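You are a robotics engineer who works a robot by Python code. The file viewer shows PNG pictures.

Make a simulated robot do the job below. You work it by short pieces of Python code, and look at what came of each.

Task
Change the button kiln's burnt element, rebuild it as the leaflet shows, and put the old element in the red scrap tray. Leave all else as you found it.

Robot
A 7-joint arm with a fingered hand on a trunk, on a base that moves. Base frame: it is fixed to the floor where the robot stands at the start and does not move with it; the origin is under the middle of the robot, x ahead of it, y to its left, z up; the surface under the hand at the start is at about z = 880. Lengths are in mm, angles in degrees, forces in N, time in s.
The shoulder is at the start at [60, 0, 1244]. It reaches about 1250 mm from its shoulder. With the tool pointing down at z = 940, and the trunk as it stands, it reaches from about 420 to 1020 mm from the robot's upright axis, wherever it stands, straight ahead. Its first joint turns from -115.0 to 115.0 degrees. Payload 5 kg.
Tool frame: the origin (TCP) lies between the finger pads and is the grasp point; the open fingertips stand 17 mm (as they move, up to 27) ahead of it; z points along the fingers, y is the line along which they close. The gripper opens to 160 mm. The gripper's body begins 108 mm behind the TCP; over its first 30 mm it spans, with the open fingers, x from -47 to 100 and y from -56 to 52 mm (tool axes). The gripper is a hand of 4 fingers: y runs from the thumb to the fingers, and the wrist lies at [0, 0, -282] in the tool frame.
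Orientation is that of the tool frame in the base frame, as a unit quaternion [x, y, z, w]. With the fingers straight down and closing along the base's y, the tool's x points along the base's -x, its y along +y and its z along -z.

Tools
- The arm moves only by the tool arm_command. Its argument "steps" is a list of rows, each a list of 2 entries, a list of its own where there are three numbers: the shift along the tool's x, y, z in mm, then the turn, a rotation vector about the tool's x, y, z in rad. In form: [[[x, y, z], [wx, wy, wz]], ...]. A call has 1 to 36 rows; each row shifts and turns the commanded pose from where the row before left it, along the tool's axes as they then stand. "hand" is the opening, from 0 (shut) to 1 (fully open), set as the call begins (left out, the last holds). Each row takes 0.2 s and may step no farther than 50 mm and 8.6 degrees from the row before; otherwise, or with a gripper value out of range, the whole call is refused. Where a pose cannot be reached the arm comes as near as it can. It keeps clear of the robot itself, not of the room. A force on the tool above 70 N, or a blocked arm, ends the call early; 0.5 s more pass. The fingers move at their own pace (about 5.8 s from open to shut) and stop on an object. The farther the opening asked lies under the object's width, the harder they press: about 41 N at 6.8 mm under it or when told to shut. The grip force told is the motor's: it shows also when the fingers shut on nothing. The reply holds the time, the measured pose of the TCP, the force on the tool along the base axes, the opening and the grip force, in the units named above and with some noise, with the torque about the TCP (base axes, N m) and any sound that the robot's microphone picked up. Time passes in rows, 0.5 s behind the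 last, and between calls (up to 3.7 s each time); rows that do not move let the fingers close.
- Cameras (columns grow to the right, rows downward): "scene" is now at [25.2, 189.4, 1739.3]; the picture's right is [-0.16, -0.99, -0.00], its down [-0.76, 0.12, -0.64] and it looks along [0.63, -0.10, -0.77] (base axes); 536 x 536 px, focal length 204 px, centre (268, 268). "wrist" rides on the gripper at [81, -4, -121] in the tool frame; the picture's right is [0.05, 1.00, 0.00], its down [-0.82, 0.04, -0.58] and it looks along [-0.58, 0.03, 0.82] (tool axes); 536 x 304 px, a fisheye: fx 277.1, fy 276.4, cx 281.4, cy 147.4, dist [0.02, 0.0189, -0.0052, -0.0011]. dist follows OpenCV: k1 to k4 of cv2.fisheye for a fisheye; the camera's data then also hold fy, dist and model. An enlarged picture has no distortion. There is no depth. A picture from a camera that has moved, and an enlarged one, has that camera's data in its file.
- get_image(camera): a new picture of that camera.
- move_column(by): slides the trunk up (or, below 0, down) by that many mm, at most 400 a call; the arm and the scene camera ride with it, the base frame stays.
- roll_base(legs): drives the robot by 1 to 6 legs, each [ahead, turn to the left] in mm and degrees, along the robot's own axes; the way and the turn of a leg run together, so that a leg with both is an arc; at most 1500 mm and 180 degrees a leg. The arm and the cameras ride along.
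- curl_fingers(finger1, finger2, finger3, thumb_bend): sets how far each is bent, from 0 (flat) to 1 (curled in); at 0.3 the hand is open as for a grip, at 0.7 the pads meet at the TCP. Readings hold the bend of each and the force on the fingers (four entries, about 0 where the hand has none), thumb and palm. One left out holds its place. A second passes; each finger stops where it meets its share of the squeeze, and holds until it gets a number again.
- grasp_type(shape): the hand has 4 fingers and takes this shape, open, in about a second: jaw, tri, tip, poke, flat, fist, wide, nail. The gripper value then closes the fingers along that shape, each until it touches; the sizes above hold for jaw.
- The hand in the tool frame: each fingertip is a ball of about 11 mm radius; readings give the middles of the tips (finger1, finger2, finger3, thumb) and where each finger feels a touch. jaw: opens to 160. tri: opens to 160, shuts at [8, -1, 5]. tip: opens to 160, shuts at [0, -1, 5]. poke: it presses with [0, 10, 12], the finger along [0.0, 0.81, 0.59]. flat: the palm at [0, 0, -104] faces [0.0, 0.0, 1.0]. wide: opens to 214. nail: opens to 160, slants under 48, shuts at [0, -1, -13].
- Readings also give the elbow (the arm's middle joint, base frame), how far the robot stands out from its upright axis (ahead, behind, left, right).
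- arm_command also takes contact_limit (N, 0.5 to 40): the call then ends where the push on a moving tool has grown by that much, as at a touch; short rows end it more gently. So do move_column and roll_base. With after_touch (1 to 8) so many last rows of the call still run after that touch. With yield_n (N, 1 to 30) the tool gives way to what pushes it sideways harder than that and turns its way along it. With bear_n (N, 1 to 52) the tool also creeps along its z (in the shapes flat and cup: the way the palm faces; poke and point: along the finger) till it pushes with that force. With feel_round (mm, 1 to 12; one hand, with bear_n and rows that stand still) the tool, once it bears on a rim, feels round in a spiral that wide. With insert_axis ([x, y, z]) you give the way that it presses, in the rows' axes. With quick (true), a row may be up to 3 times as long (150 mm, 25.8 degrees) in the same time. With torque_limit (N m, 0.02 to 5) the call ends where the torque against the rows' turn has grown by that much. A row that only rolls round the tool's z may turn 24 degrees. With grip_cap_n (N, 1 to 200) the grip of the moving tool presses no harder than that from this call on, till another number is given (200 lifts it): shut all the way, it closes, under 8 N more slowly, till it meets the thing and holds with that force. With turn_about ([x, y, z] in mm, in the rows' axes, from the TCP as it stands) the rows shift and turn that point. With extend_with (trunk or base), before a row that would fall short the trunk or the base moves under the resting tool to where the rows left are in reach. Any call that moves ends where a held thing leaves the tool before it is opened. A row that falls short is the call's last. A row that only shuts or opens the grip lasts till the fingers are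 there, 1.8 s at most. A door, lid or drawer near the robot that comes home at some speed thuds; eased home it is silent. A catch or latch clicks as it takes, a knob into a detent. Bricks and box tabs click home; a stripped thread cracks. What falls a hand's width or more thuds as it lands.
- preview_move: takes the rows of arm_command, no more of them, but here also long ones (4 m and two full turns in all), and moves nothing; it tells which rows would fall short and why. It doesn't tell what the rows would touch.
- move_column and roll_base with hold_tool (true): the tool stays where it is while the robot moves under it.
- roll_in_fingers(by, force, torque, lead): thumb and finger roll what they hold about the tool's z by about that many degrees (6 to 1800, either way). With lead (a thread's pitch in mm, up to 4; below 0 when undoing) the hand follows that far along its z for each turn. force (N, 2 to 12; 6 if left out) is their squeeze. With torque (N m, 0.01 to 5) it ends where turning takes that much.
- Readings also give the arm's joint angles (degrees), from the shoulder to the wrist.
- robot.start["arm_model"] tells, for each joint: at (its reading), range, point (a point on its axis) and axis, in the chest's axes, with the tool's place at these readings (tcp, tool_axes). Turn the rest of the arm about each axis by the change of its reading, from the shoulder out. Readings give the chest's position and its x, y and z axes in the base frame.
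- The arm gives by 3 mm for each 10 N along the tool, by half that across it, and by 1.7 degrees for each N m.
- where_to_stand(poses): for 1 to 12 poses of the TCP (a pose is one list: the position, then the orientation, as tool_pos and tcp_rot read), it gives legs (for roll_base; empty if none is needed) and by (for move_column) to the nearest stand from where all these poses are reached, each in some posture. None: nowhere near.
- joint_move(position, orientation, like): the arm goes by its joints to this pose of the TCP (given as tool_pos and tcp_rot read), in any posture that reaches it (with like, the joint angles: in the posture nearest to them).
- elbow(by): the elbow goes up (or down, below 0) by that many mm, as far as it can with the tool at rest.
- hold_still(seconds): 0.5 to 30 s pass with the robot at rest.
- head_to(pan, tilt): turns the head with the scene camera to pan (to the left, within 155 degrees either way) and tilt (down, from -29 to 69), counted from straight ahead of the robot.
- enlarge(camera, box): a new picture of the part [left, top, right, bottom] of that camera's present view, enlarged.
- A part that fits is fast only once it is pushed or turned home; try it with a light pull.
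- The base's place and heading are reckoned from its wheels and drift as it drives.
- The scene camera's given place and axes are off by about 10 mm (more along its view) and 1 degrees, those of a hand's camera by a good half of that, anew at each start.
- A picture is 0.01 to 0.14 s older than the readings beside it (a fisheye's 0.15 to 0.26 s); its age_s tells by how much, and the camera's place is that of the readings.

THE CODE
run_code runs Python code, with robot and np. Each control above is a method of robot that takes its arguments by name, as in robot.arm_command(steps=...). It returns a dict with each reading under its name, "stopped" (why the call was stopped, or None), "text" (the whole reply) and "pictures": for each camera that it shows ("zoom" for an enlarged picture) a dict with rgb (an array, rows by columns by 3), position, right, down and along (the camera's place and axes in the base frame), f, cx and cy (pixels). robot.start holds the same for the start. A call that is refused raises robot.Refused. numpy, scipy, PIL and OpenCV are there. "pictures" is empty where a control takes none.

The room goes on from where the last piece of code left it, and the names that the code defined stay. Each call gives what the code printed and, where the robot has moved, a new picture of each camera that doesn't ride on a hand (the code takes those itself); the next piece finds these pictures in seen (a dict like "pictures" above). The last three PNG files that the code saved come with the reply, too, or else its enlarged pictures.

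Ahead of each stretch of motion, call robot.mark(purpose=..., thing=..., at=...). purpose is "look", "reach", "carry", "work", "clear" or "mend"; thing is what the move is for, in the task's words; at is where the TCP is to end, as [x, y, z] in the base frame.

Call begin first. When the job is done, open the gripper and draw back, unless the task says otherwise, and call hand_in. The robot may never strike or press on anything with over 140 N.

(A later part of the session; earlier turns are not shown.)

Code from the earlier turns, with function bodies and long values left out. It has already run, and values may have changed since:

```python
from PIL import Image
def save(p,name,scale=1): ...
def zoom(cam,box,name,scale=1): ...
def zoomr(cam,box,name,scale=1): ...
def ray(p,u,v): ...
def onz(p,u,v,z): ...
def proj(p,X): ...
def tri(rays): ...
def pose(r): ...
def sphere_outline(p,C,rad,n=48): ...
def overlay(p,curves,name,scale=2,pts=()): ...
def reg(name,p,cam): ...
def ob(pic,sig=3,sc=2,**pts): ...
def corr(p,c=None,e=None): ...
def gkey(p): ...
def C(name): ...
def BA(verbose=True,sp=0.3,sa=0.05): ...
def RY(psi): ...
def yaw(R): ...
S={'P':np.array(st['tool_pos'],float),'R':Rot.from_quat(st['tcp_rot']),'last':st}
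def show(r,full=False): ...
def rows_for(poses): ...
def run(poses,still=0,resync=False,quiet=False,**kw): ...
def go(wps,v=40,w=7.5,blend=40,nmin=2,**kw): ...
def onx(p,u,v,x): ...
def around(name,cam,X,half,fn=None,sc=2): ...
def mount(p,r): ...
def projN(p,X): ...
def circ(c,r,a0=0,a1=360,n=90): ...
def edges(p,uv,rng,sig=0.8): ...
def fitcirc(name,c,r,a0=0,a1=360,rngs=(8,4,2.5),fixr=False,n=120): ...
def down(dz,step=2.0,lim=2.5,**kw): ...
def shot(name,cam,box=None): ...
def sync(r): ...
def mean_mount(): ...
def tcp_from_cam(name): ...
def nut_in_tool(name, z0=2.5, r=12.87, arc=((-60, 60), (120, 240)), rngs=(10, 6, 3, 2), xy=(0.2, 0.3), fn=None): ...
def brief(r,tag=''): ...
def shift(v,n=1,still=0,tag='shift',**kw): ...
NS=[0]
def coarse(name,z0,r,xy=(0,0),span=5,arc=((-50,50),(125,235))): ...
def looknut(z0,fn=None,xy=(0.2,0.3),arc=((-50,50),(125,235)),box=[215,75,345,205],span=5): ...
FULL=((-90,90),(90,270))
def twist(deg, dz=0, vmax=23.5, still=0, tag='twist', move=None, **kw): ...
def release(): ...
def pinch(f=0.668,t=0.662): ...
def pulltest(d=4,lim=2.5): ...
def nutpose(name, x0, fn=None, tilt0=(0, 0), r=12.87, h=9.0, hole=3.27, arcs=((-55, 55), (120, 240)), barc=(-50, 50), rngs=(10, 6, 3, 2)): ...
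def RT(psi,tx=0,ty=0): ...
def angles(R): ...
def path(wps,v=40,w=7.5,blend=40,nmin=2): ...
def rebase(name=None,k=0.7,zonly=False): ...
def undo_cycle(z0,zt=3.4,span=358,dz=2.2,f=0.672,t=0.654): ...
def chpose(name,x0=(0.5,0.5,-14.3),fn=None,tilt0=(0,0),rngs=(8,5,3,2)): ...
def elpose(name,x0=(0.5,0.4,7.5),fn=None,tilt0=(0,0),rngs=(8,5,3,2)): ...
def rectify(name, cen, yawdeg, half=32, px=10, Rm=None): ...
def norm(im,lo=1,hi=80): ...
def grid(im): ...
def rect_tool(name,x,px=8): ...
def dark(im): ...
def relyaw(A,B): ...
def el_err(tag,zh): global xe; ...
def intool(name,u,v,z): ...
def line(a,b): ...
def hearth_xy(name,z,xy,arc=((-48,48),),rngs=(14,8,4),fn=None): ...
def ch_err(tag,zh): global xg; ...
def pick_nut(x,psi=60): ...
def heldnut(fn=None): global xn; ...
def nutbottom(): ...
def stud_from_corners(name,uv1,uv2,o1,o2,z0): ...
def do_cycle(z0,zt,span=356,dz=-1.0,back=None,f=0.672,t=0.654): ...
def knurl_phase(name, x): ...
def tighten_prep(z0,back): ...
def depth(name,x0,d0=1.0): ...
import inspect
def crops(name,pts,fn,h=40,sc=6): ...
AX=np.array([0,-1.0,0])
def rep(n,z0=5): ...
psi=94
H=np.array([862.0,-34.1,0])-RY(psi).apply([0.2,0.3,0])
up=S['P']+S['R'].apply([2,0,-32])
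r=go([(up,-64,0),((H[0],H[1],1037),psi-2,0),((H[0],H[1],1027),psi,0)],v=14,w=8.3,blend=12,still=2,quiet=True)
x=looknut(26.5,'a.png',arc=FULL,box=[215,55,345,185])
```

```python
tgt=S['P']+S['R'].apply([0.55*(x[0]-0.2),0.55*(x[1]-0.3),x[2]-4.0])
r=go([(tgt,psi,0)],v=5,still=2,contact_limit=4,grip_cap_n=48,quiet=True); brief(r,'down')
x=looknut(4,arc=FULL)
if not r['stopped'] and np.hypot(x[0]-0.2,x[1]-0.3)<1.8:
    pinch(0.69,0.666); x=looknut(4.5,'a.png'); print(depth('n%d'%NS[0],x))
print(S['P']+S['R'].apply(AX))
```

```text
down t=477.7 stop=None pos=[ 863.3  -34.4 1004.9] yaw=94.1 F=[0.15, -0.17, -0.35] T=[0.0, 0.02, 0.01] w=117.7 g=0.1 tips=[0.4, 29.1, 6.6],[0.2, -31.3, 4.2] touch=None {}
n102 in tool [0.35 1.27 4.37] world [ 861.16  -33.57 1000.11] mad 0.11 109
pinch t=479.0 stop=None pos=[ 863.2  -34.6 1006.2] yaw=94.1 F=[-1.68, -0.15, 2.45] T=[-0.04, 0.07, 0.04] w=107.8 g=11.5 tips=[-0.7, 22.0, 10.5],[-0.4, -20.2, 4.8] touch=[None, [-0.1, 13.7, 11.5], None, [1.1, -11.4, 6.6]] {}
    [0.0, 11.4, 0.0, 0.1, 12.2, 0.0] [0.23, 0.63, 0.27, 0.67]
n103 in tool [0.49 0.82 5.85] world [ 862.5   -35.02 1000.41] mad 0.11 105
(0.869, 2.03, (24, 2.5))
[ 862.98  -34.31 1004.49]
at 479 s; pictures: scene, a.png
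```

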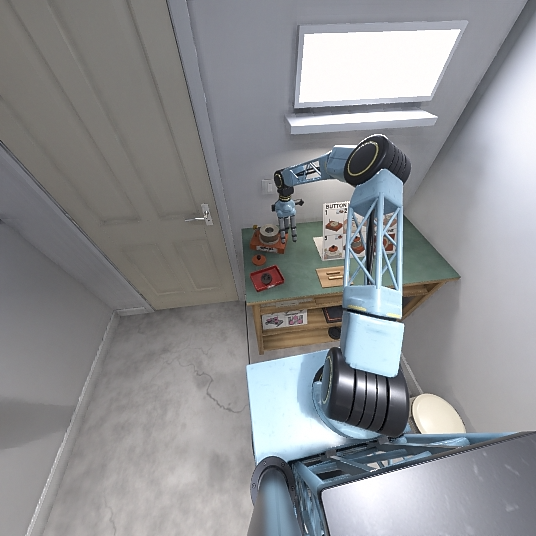

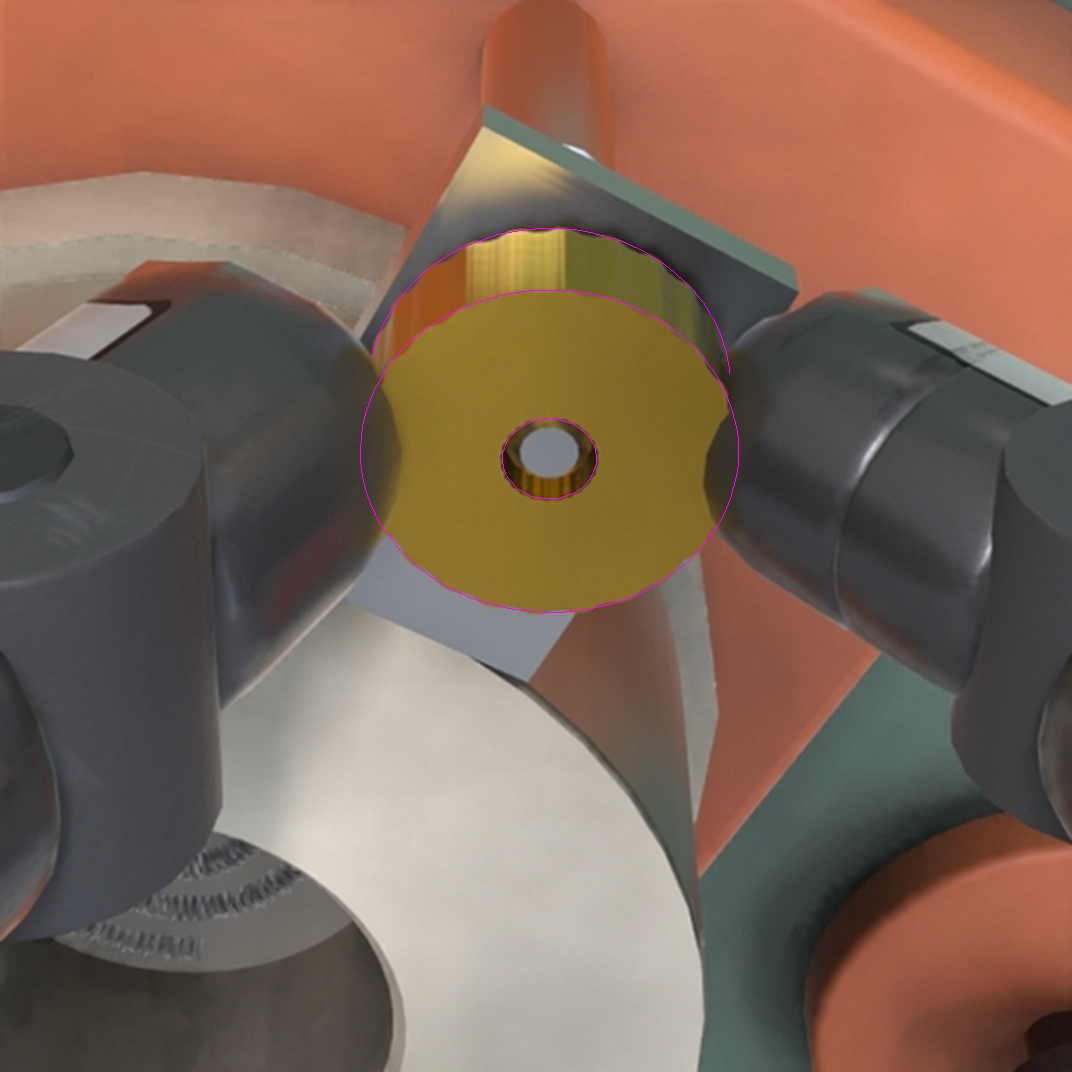

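```python
robot.mark(purpose='work',thing='right thumb nut',at=[float(a) for a in S['P']])
AX=np.array([0,-0.3,0])
r=twist(-72,vmax=5,still=0,contact_limit=8,torque_limit=0.16); print(S['turned'],r['finger forces'],r.get('heard'))
x=looknut(5.5,'b.png',span=7); print(depth('n%d'%NS[0],x))
```

```text
twist t=482.3 stop=stopped in row 15: the torque grew by the amount asked; the commanded pose is now the measured one pos=[ 861.9  -35.4 1006.9] yaw=29.5 F=[-1.2, -1.0, -0.4] T=[0.02, 0.04, -0.01] w=109.6 g=9.7 tips=[0.7, 19.7, 11.5],[-0.2, -23.6, 4.7] touch=[None, [-1.8, 13.7, 11.5], None, [0.1, -14.0, 5.8]] {}
-64.4544278331901 [0.0, 9.0, 0.1, 0.0, 9.4, 0.1] None
n104 in tool [-1.51  0.08  4.84] world [ 860.16  -34.22 1001.34] mad 0.11 110
(0.845, 2.02, (24, 2.9))
at 482 s; pictures: scene, b.png
```

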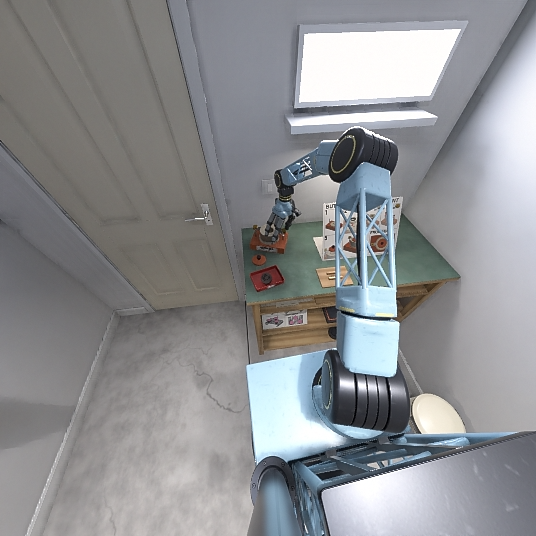

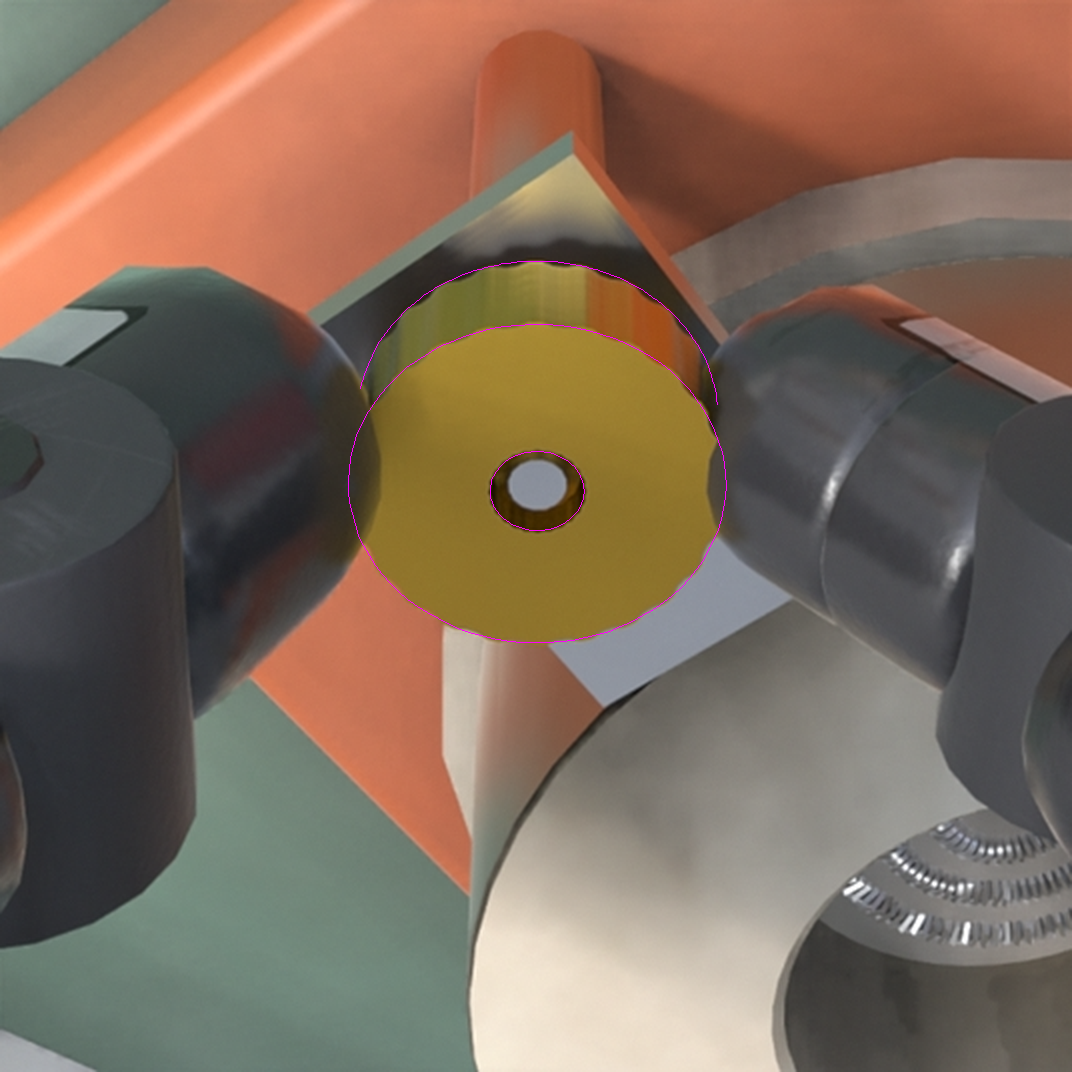

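```python
AX=np.array([0,-1.0,0])
robot.mark(purpose='clear',thing='right thumb nut',at=[862.0,-34.5,1040.0])
r=release(); x=looknut(4.8,arc=FULL); print(depth('n%d'%NS[0],x))
S['R']=pose(S['last'])[1]; rebase('n%d'%NS[0],k=1.0)
robot.mark(purpose='reach',thing='lid',at=[765.0,120.5,914.0])
r=go([((S['P'][0],S['P'][1],1042),29,0),((765,120.5,1036),10,0),((765,120.5,950),10,0)],v=24,blend=22,still=2,hand=0.24,grip_cap_n=12,quiet=True); brief(r,'hover')
p=shot('lid1','wrist',[180,0,380,200]); save(p,'a.png',2); print(tcp_from_cam('lid1')[0],np.degrees((RY(10).inv()*tcp_from_cam('lid1')[1]).as_rotvec()),np.degrees((RY(10).inv()*pose(r)[1]).as_rotvec()))
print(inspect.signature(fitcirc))
```

```text
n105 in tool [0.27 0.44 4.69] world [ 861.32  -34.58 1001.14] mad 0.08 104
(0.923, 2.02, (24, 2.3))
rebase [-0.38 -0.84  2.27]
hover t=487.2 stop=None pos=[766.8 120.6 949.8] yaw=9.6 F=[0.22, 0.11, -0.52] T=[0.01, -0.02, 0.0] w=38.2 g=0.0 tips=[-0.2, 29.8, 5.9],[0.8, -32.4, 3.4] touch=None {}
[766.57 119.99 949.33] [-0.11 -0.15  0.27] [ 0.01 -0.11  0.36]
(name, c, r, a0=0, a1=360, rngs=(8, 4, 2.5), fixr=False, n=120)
at 487 s; pictures: scene, a.png
```

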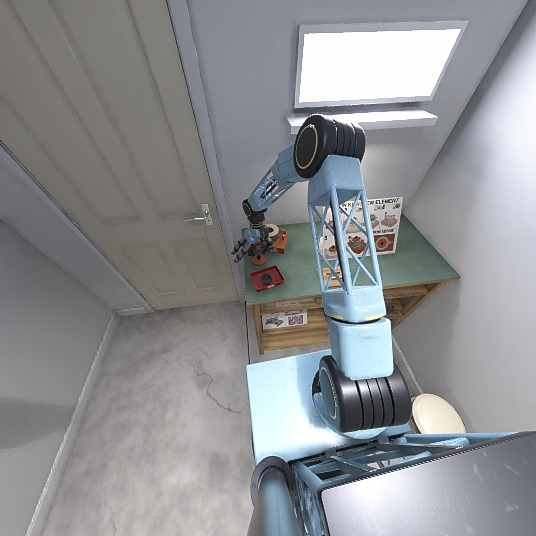

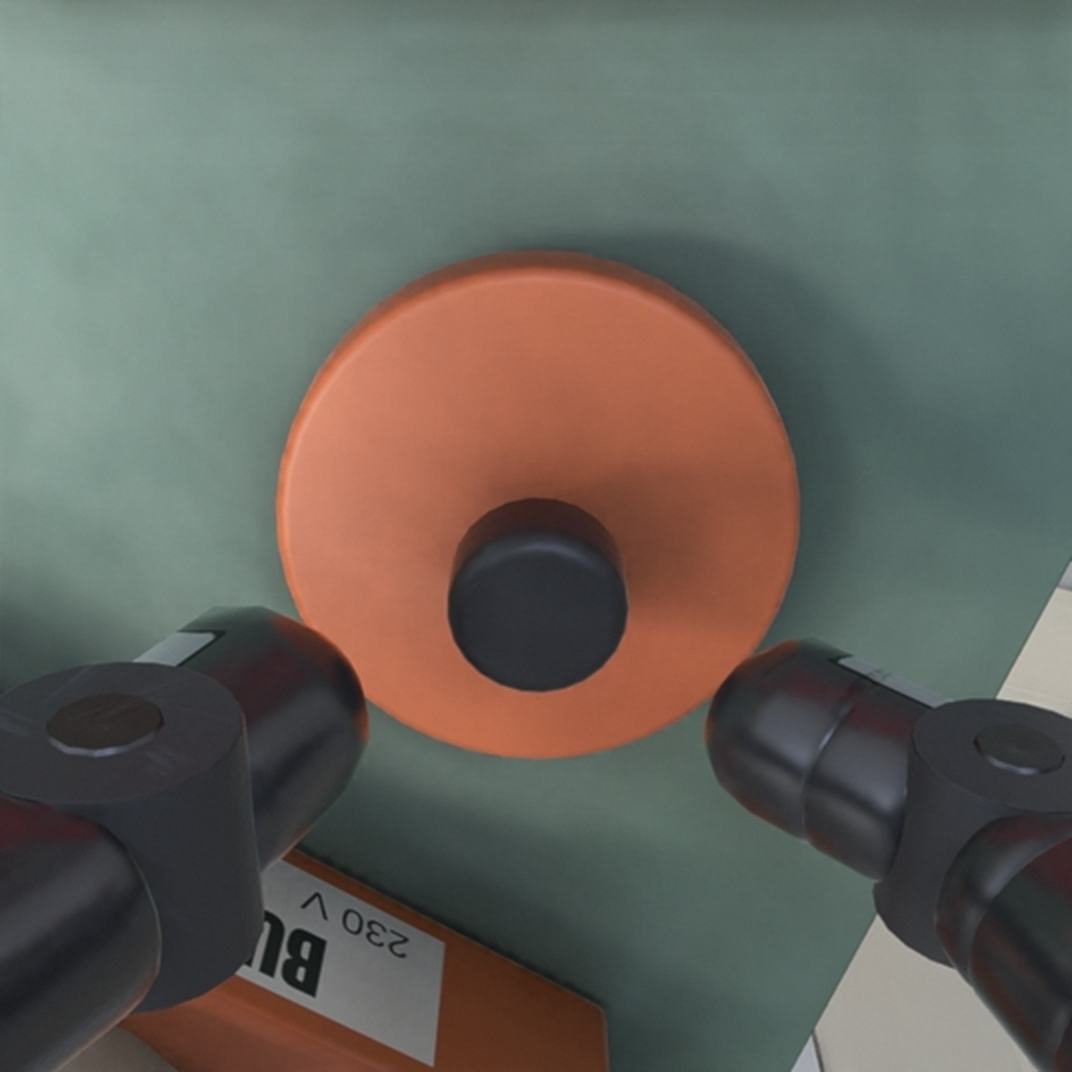

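```python
c,_=fitcirc('lid1',np.array([764.7,120.6,916.5]),12,a0=-60,a1=80,fixr=True,rngs=(10,5,2.5)); print(c)
P1,R1=tcp_from_cam('lid1'); kt=R1.inv().apply(c-P1); print('knob in tool',kt)
cw=0.5*(c+S['P']+S['R'].apply(kt))
tgt=np.array([cw[0],cw[1],914.2])-S['R'].apply([0.2,0.0,0]); print(tgt)
assert np.hypot(tgt[0]-765,tgt[1]-120.5)<4
r=go([(tgt,10,0)],v=10,still=2,quiet=True); brief(r,'down')
p=shot('lid2','wrist',[180,30,380,230]); P1,R1=tcp_from_cam('lid2')
c,_=fitcirc('lid2',P1+R1.apply([0,0,-2.4]),12,a0=-60,a1=80,fixr=True,rngs=(10,5,2.5)); kt=R1.inv().apply(c-P1); print('knob in tool',kt)
if np.hypot(kt[0],kt[1])<2.2:
    r=run([],still=6,hand=0,grip_cap_n=12,quiet=True); brief(r,'close'); print(r['finger forces'])
p=shot('lid3','wrist',[180,30,380,230]); save(p,'a.png',2)
```

```text
lid1 c [766.27 119.8  916.5 ] r 12.00 n 120 mad 0.07
[766.27 119.8  916.5 ]
knob in tool [ 0.41 -0.2  32.83]
[765.65 120.05 914.2 ]
down t=488.9 stop=None pos=[766.7 120.2 914.6] yaw=9.6 F=[-1.12, -0.01, 4.83] T=[0.04, 0.0, 0.03] w=39.1 g=0.0 tips=[-0.2, 29.8, 5.9],[0.2, -33.2, 3.6] touch=[None, [2.1, 27.8, 17.6], None, [-1.4, -36.0, 18.8]] {}
lid2 c [765.39 120.97 915.75] r 12.00 n 120 mad 0.09
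knob in tool [-0.31  0.88 -2.4 ]
close t=491.6 stop=None pos=[766.8 120.7 914.1] yaw=9.6 F=[-0.34, 0.62, 4.43] T=[-0.09, -0.01, 0.02] w=23.3 g=12.0 tips=[-0.5, 16.0, 5.7],[0.2, -25.5, 2.9] touch=[None, [0.9, 7.7, 5.8], None, [1.3, -20.1, 8.2]] {}
[0.0, 9.9, 0.0, 0.0, 10.9, 0.0]
at 492 s; pictures: scene, a.png
```

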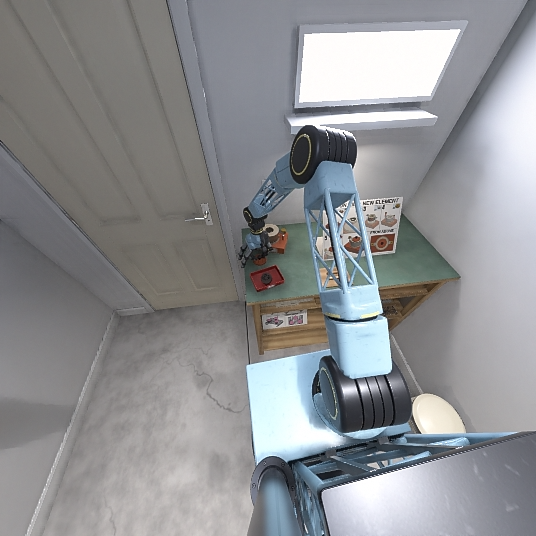

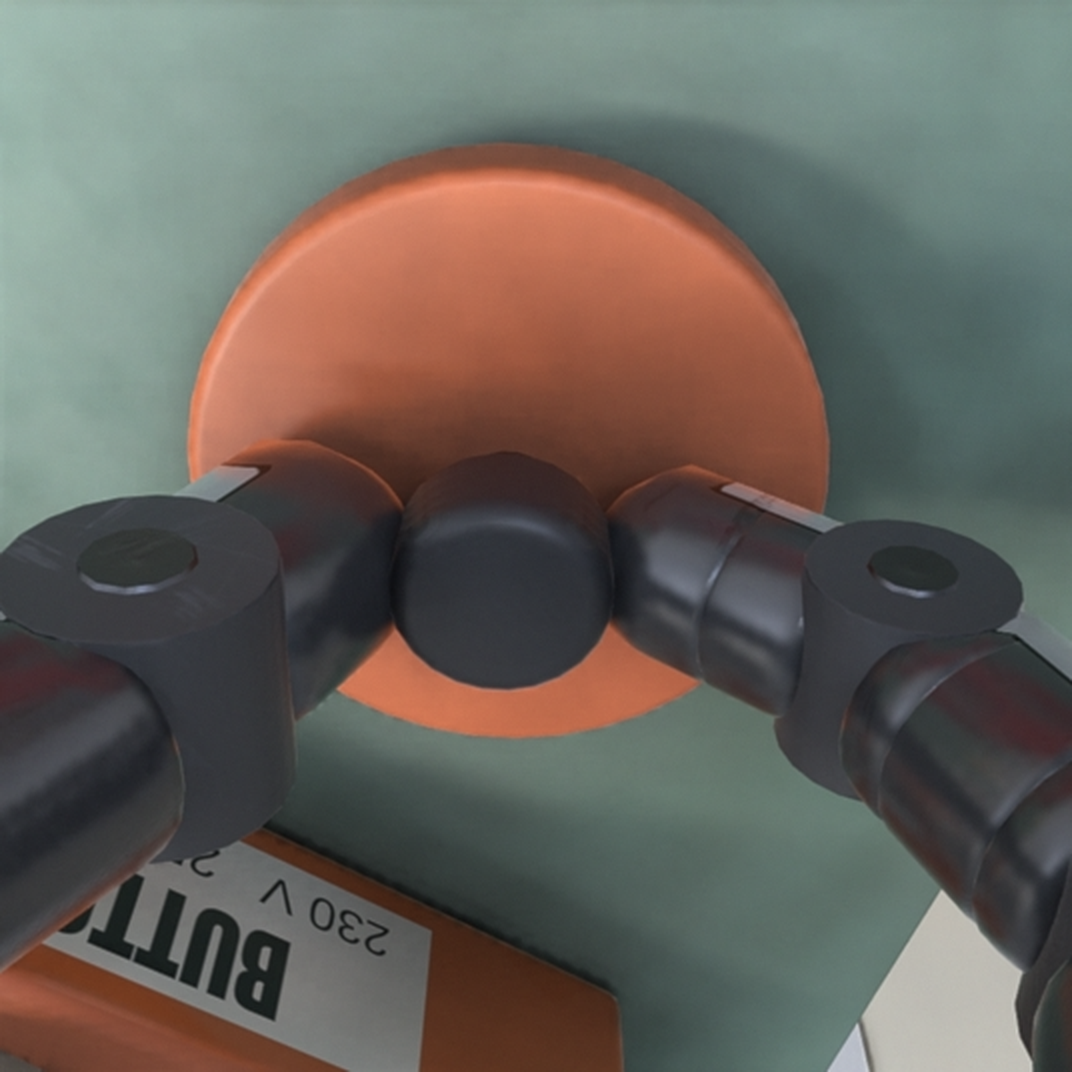

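```python
psi=47
KC=(np.array([922.8,113.7])+np.array([862.0,-34.2]))/2; print(KC)
H=np.array([892.6,39.6,0])-RY(psi).apply([0,-2.0,0])
robot.mark(purpose='carry',thing='lid',at=[float(H[0]),float(H[1]),1015.0])
r=go([((S['P'][0],S['P'][1],1058),18,0),((H[0],H[1],1055),psi,0)],v=22,blend=40,still=3,quiet=True); brief(r,'hover'); print(r['finger forces'])
p=shot('lid4','wrist',[170,0,390,220]); save(p,'a.png',2)
P1,R1=tcp_from_cam('lid4'); print(P1)
c,_=fitcirc('lid4',P1+R1.apply([0,-2.0,-2.2]),12,a0=psi-65,a1=psi+65,fixr=True,rngs=(14,7,3)); kt=R1.inv().apply(c-P1); print('knob in tool',kt)
xc,w=nut_in_tool('lid4',z0=69,r=53.1,arc=((-78,78),),xy=(0,-2.0),fn='b.png')
```

```text
[892.4   39.75]
hover t=495.5 stop=None pos=[ 892.1   42.  1054. ] yaw=46.9 F=[0.29, -0.05, -0.92] T=[0.02, 0.0, 0.03] w=23.2 g=12.0 tips=[0.5, 14.5, 4.3],[0.2, -25.5, 2.9] touch=[None, [1.5, 8.1, 5.8], None, [1.5, -15.3, 3.4]] {}
[0.1, 8.9, 0.1, 0.0, 9.1, 0.0]
[ 890.72   41.74 1052.72]
lid4 c [ 893.92   39.17 1054.92] r 12.00 n 120 mad 0.09
knob in tool [-0.32 -4.1  -2.2 ]
lid4 in tool [ 1.17 -2.48 68.24] world [891.97  39.46 984.48] mad 0.05 56
at 496 s; pictures: scene, a.png, b.png
```

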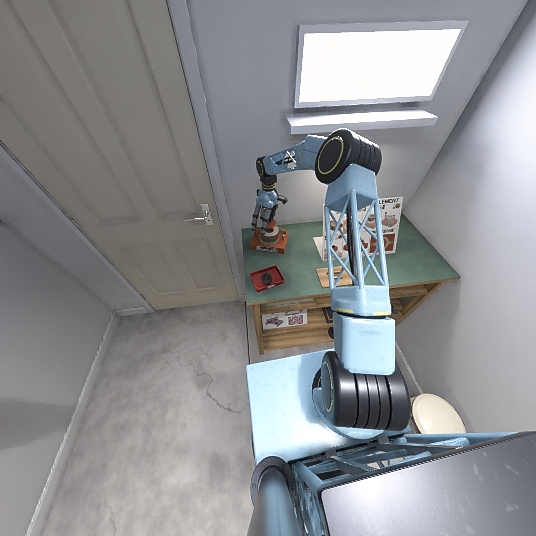

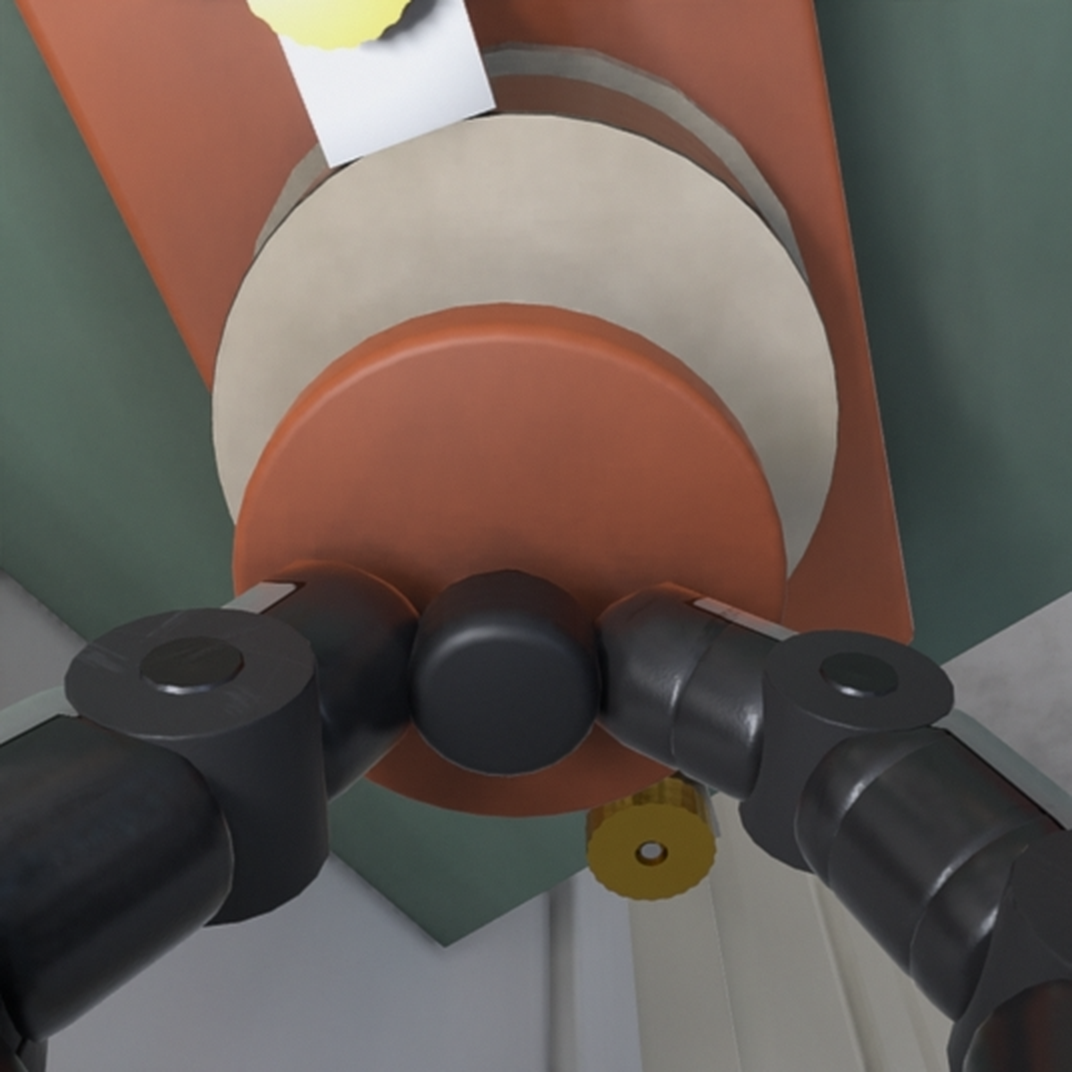

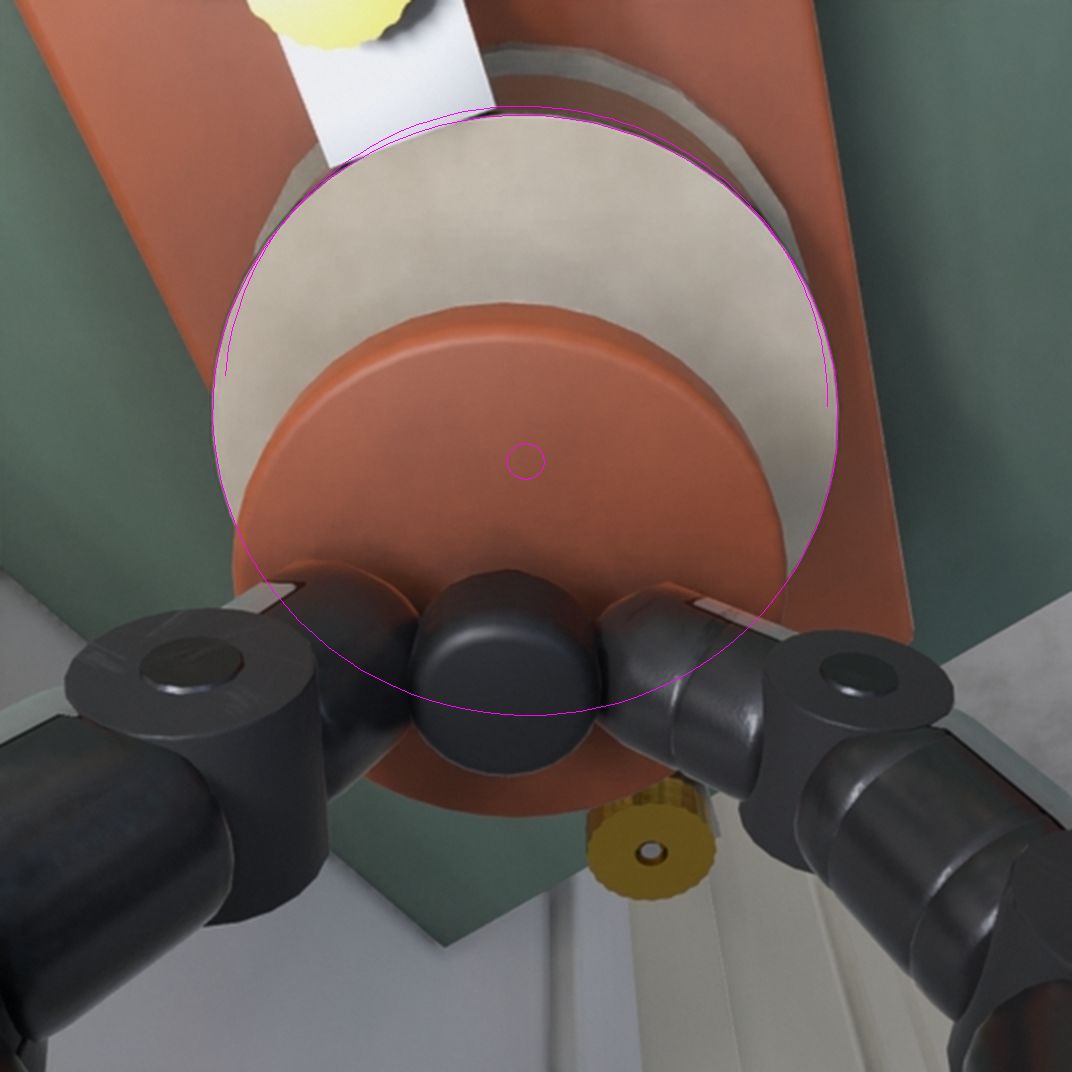

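```python
cl,rl=fitcirc('lid4',P1+R1.apply([kt[0],kt[1],28.0]),38,a0=psi+180-70,a1=psi+180+70,rngs=(8,4,2)); lt=R1.inv().apply(cl-P1); print('lid rim in tool',lt,rl)
lc=(kt[:2]+lt[:2])/2 if np.linalg.norm(kt[:2]-lt[:2])<1.5 else kt[:2]
mv=np.r_[xc[:2]-lc,xc[2]-38.0]; print(mv)
r=go([(S['P']+S['R'].apply(mv),psi,0)],v=9,still=2,quiet=True); brief(r,'over')
p=shot('lid5','wrist',[170,0,390,220]); P1,R1=tcp_from_cam('lid5')
xc,w=nut_in_tool('lid5',z0=38,r=53.1,arc=((-78,78),),xy=tuple(lc),fn='b.png'); print(xc[:2]-lc)
```

```text
lid4 c [ 893.19   38.71 1024.72] r 37.94 n 119 mad 0.05
lid rim in tool [ 0.67 -3.87 27.99] 37.93533933725714
[ 0.99  1.5  30.24]
over t=497.2 stop=None pos=[ 888.9   40.  1023.8] yaw=46.9 F=[0.14, 0.12, -0.81] T=[-0.01, -0.01, -0.01] w=23.2 g=12.2 tips=[0.5, 14.5, 4.3],[0.2, -25.5, 2.9] touch=[None, [1.6, 8.5, 6.5], None, [1.2, -15.8, 3.6]] {}
lid5 in tool [-0.8  -3.95 37.92] world [892.35  38.08 985.7 ] mad 0.04 55
[-0.97  0.04]
at 497 s; pictures: scene, b.png
```

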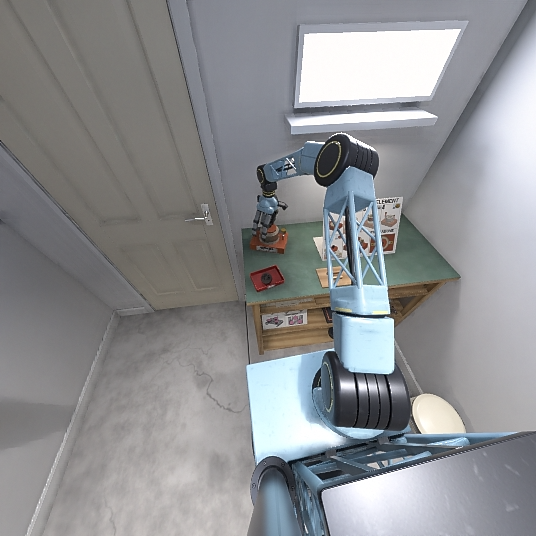

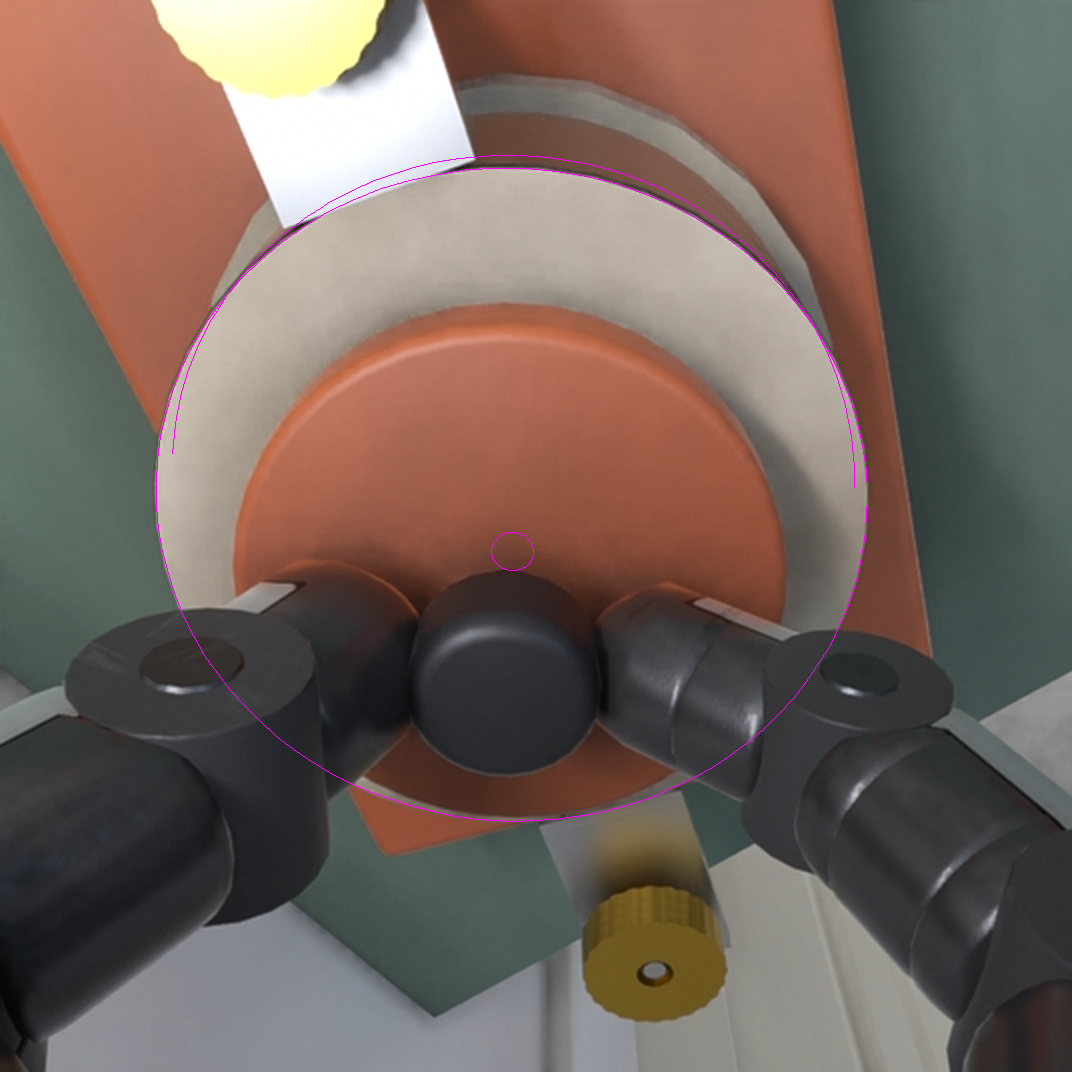

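```python
P0=S['P']+S['R'].apply([-0.7,0,0])
r=run([(P0+np.array([0,0,-(i+1)*1.0]),S['R']) for i in range(13)],contact_limit=2.5,quiet=True); brief(r,'set'); print(r['finger forces'],r.get('heard'))
p=shot('lid6','wrist',[170,0,390,220]); P1,R1=tcp_from_cam('lid6')
xc,w=nut_in_tool('lid6',z0=float(r['tool_pos'][2]-986),r=53.1,arc=((-70,70),(160,200)),xy=tuple(lc),fn='b.png'); print(xc[:2]-lc)
```

```text
set t=500.3 stop=stopped in row 13: the force on the tool changed by as much as was asked; the commanded pose now lies on the row's line, as far along as the tool got pos=[ 890.1   41.2 1013.6] yaw=46.9 F=[-0.4, 0.0, 0.3] T=[-0.06, -0.06, -0.02] w=22.9 g=12.9 tips=[0.4, 16.4, 5.0],[0.2, -25.5, 2.9] touch=[None, [2.5, 8.0, 6.0], None, [1.7, -18.1, 7.1]] {}
[0.1, 9.2, 0.1, 0.1, 10.5, 0.0] None
lid6 in tool [ 0.3  -3.97 28.4 ] world [892.2   40.03 985.34] mad 0.04 107
[0.13 0.02]
at 500 s; pictures: scene, b.png
```

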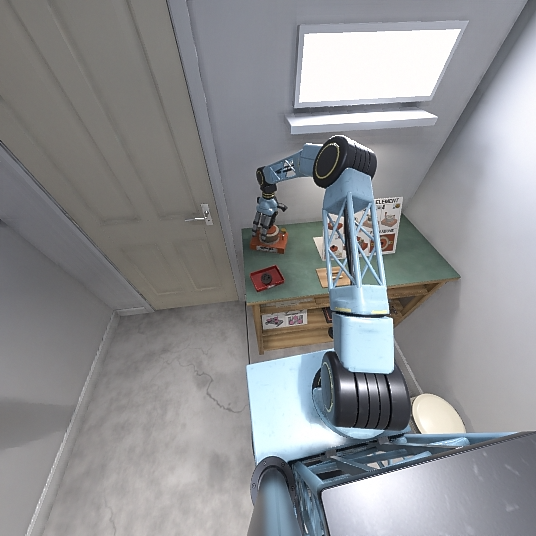

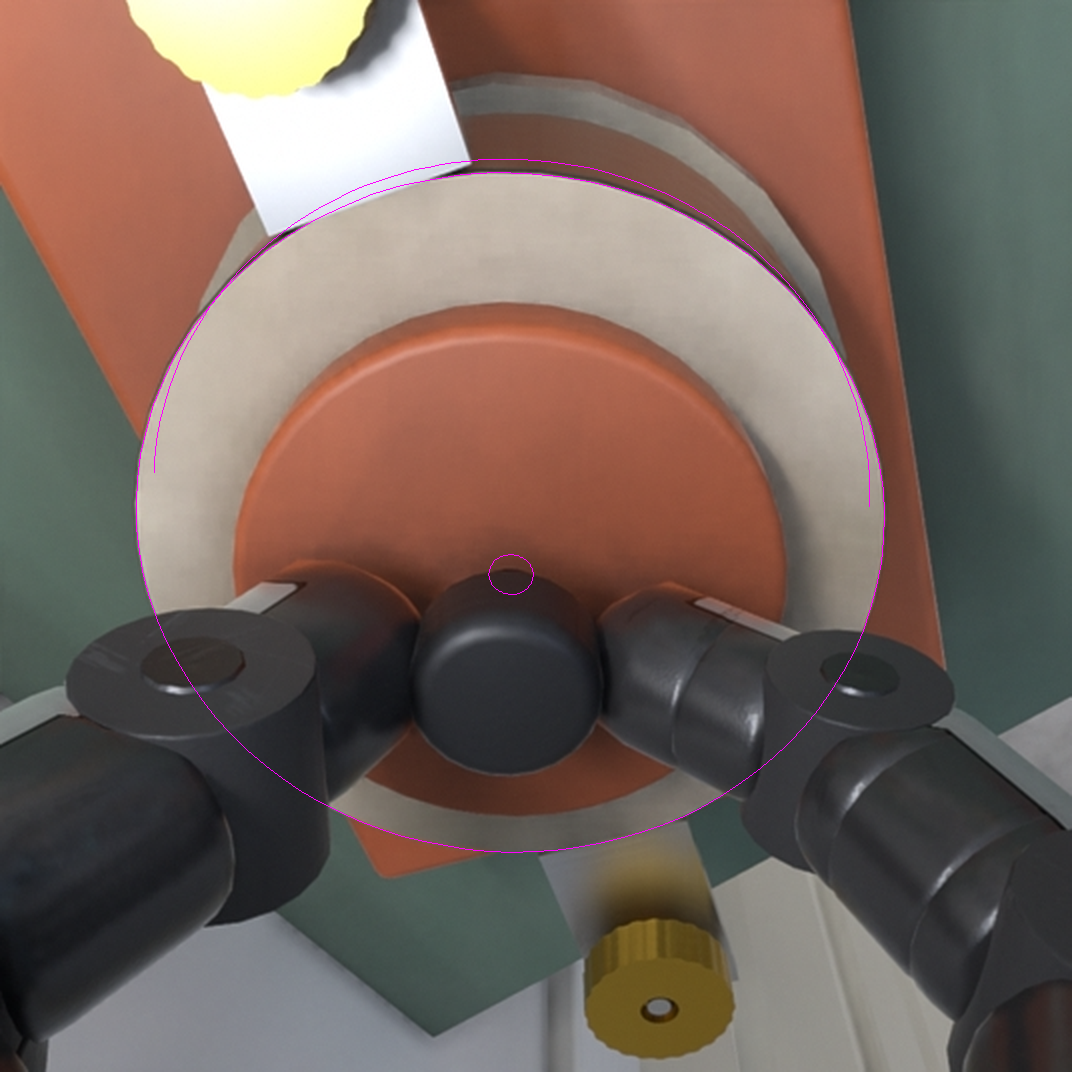

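```python
robot.mark(purpose='clear',thing='lid',at=[690.0,-110.0,1085.0])
r=run([],still=4,hand=0.28,quiet=True); brief(r,'open')
assert r['grip_width']>36
r=go([((S['P'][0],S['P'][1],1068),psi,0),((690,-110,1085),20,0)],v=24,blend=25,still=2,hand=0.6,grip_cap_n=200,quiet=True); brief(r,'clear')
p=shot('end_w','wrist'); save(p,'a.png',2)
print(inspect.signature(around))
u,v=proj(C('end_w'),np.array([892,40,960.])); print(u,v)
p=shot('end_k','wrist',[int(u-95),max(0,int(v-95)),int(u+95),min(304,int(v+95))]); save(p,'b.png',2)
p=shot('end_s','scene',[235,175,365,305]); save(p,'c.png',2)
```

```text
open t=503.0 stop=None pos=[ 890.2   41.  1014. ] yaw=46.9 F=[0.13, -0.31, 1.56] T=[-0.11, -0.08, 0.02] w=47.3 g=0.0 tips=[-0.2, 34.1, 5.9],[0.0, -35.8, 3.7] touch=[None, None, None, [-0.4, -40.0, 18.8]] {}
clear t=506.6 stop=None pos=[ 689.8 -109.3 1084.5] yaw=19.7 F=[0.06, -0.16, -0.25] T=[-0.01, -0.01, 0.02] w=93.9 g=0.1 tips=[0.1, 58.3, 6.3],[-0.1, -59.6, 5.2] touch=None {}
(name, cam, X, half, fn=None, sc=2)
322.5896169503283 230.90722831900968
at 507 s; pictures: scene, a.png, b.png, c.png
```

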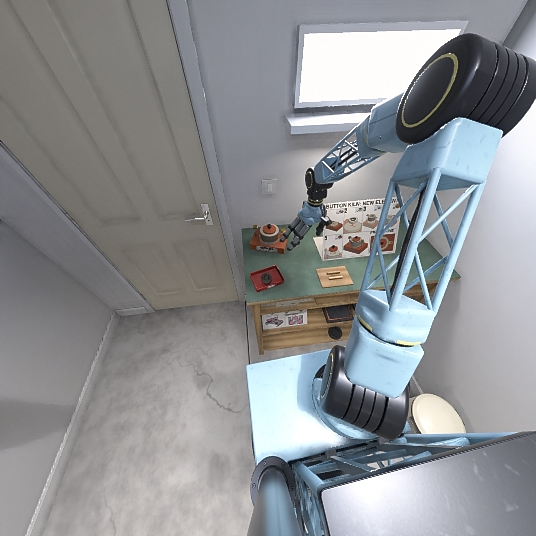

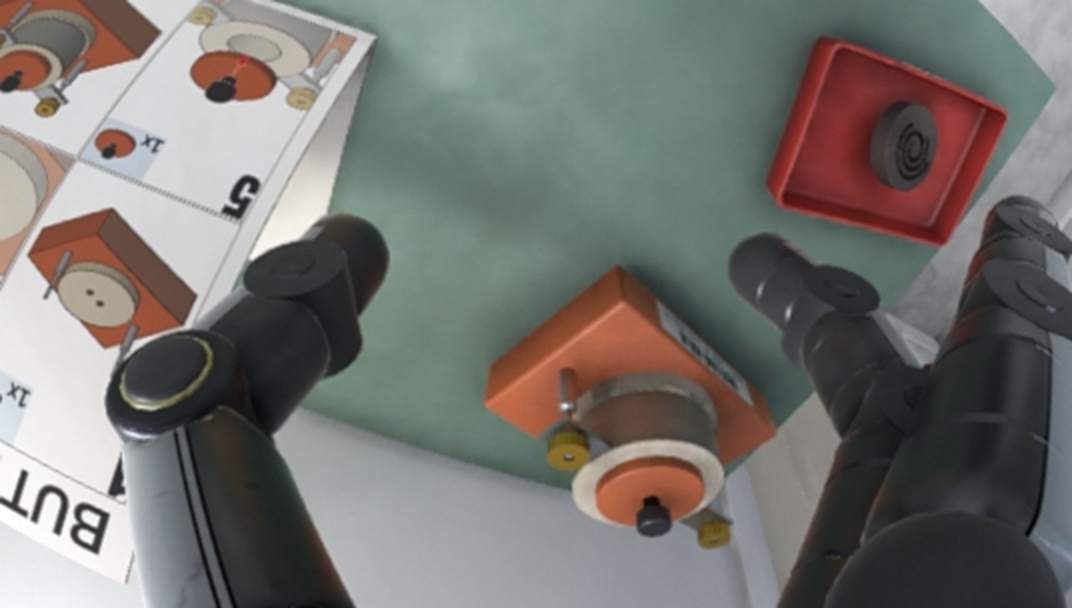

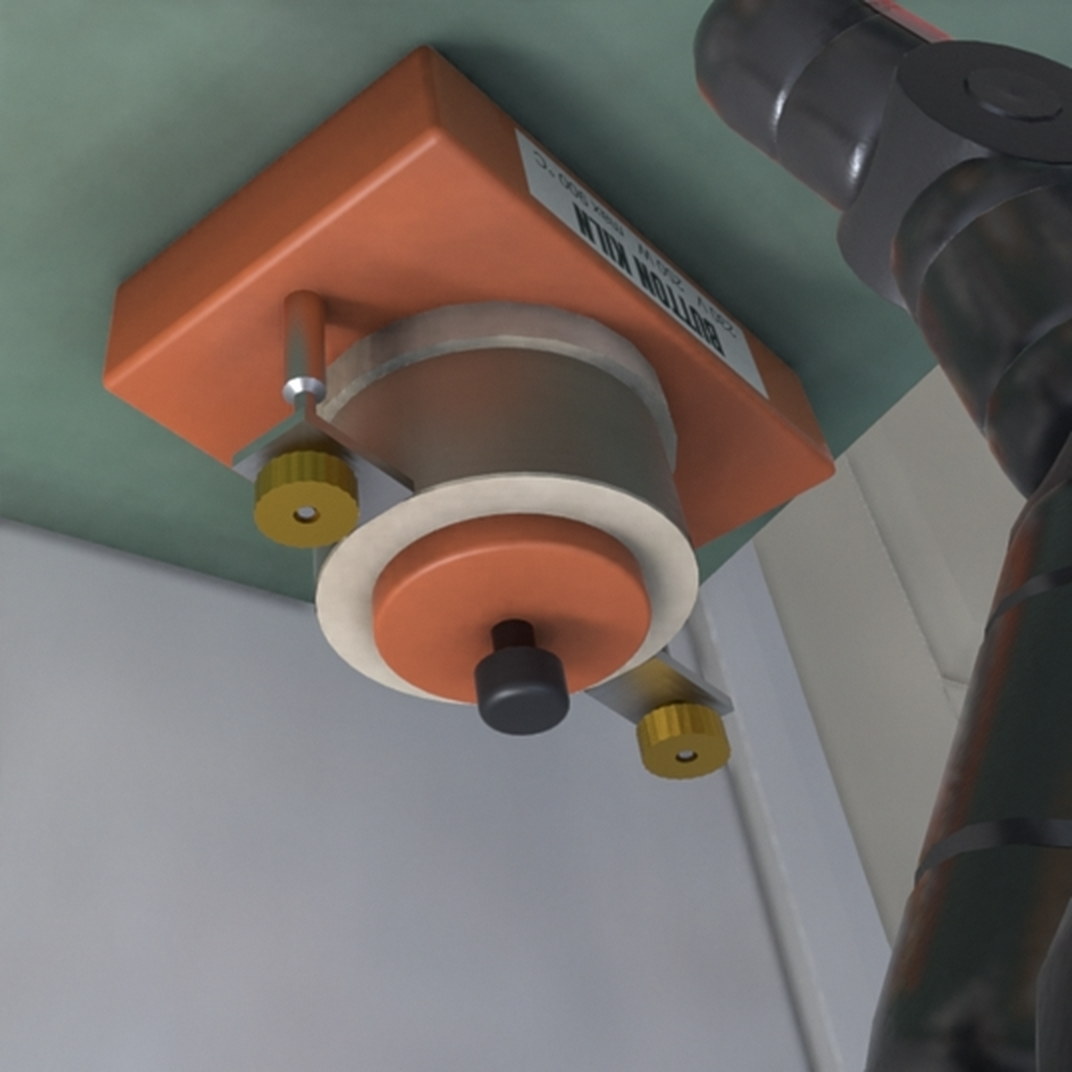

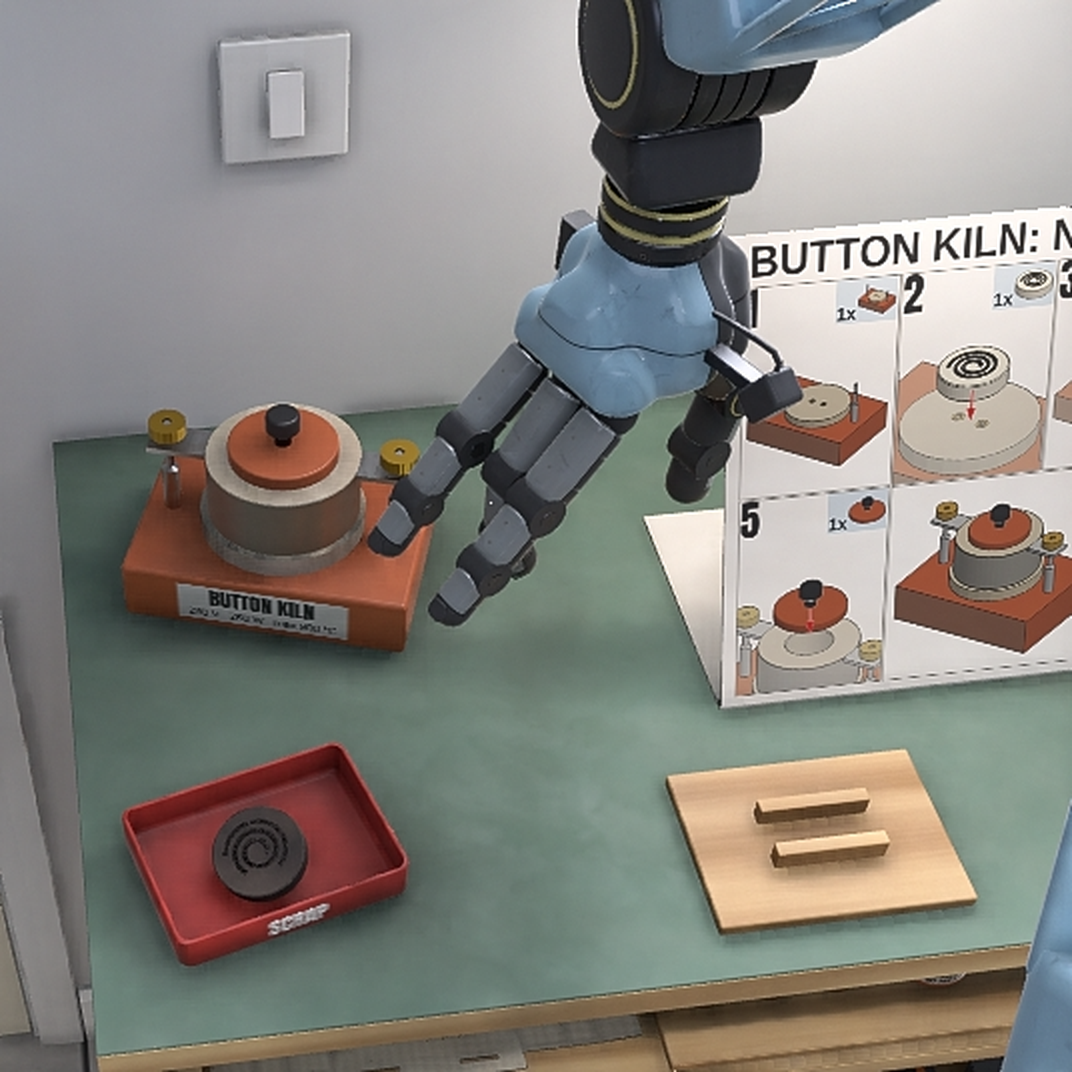

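```python
import cv2
p0=robot.start['pictures']['scene']; p1=robot.get_image(camera='scene')['pictures']['scene']
def KR(p): return np.array([[p['f'],0,p['cx']],[0,p['f'],p['cy']],[0,0,1]])@np.array([p['right'],p['down'],p['along']])
Hm=KR(p1)@np.linalg.inv(KR(p0))
Z=np.array([[4,0,-4*215],[0,4,-4*160],[0,0,1.]])
a=cv2.warpPerspective(np.array(p0['rgb']),Z@Hm,(800,720),flags=cv2.INTER_CUBIC); b=cv2.warpPerspective(np.array(p1['rgb']),Z,(800,720),flags=cv2.INTER_CUBIC)
Image.fromarray(np.hstack([a,b])).save('a.png')
```

```text
at 507 s; pictures: a.png
```

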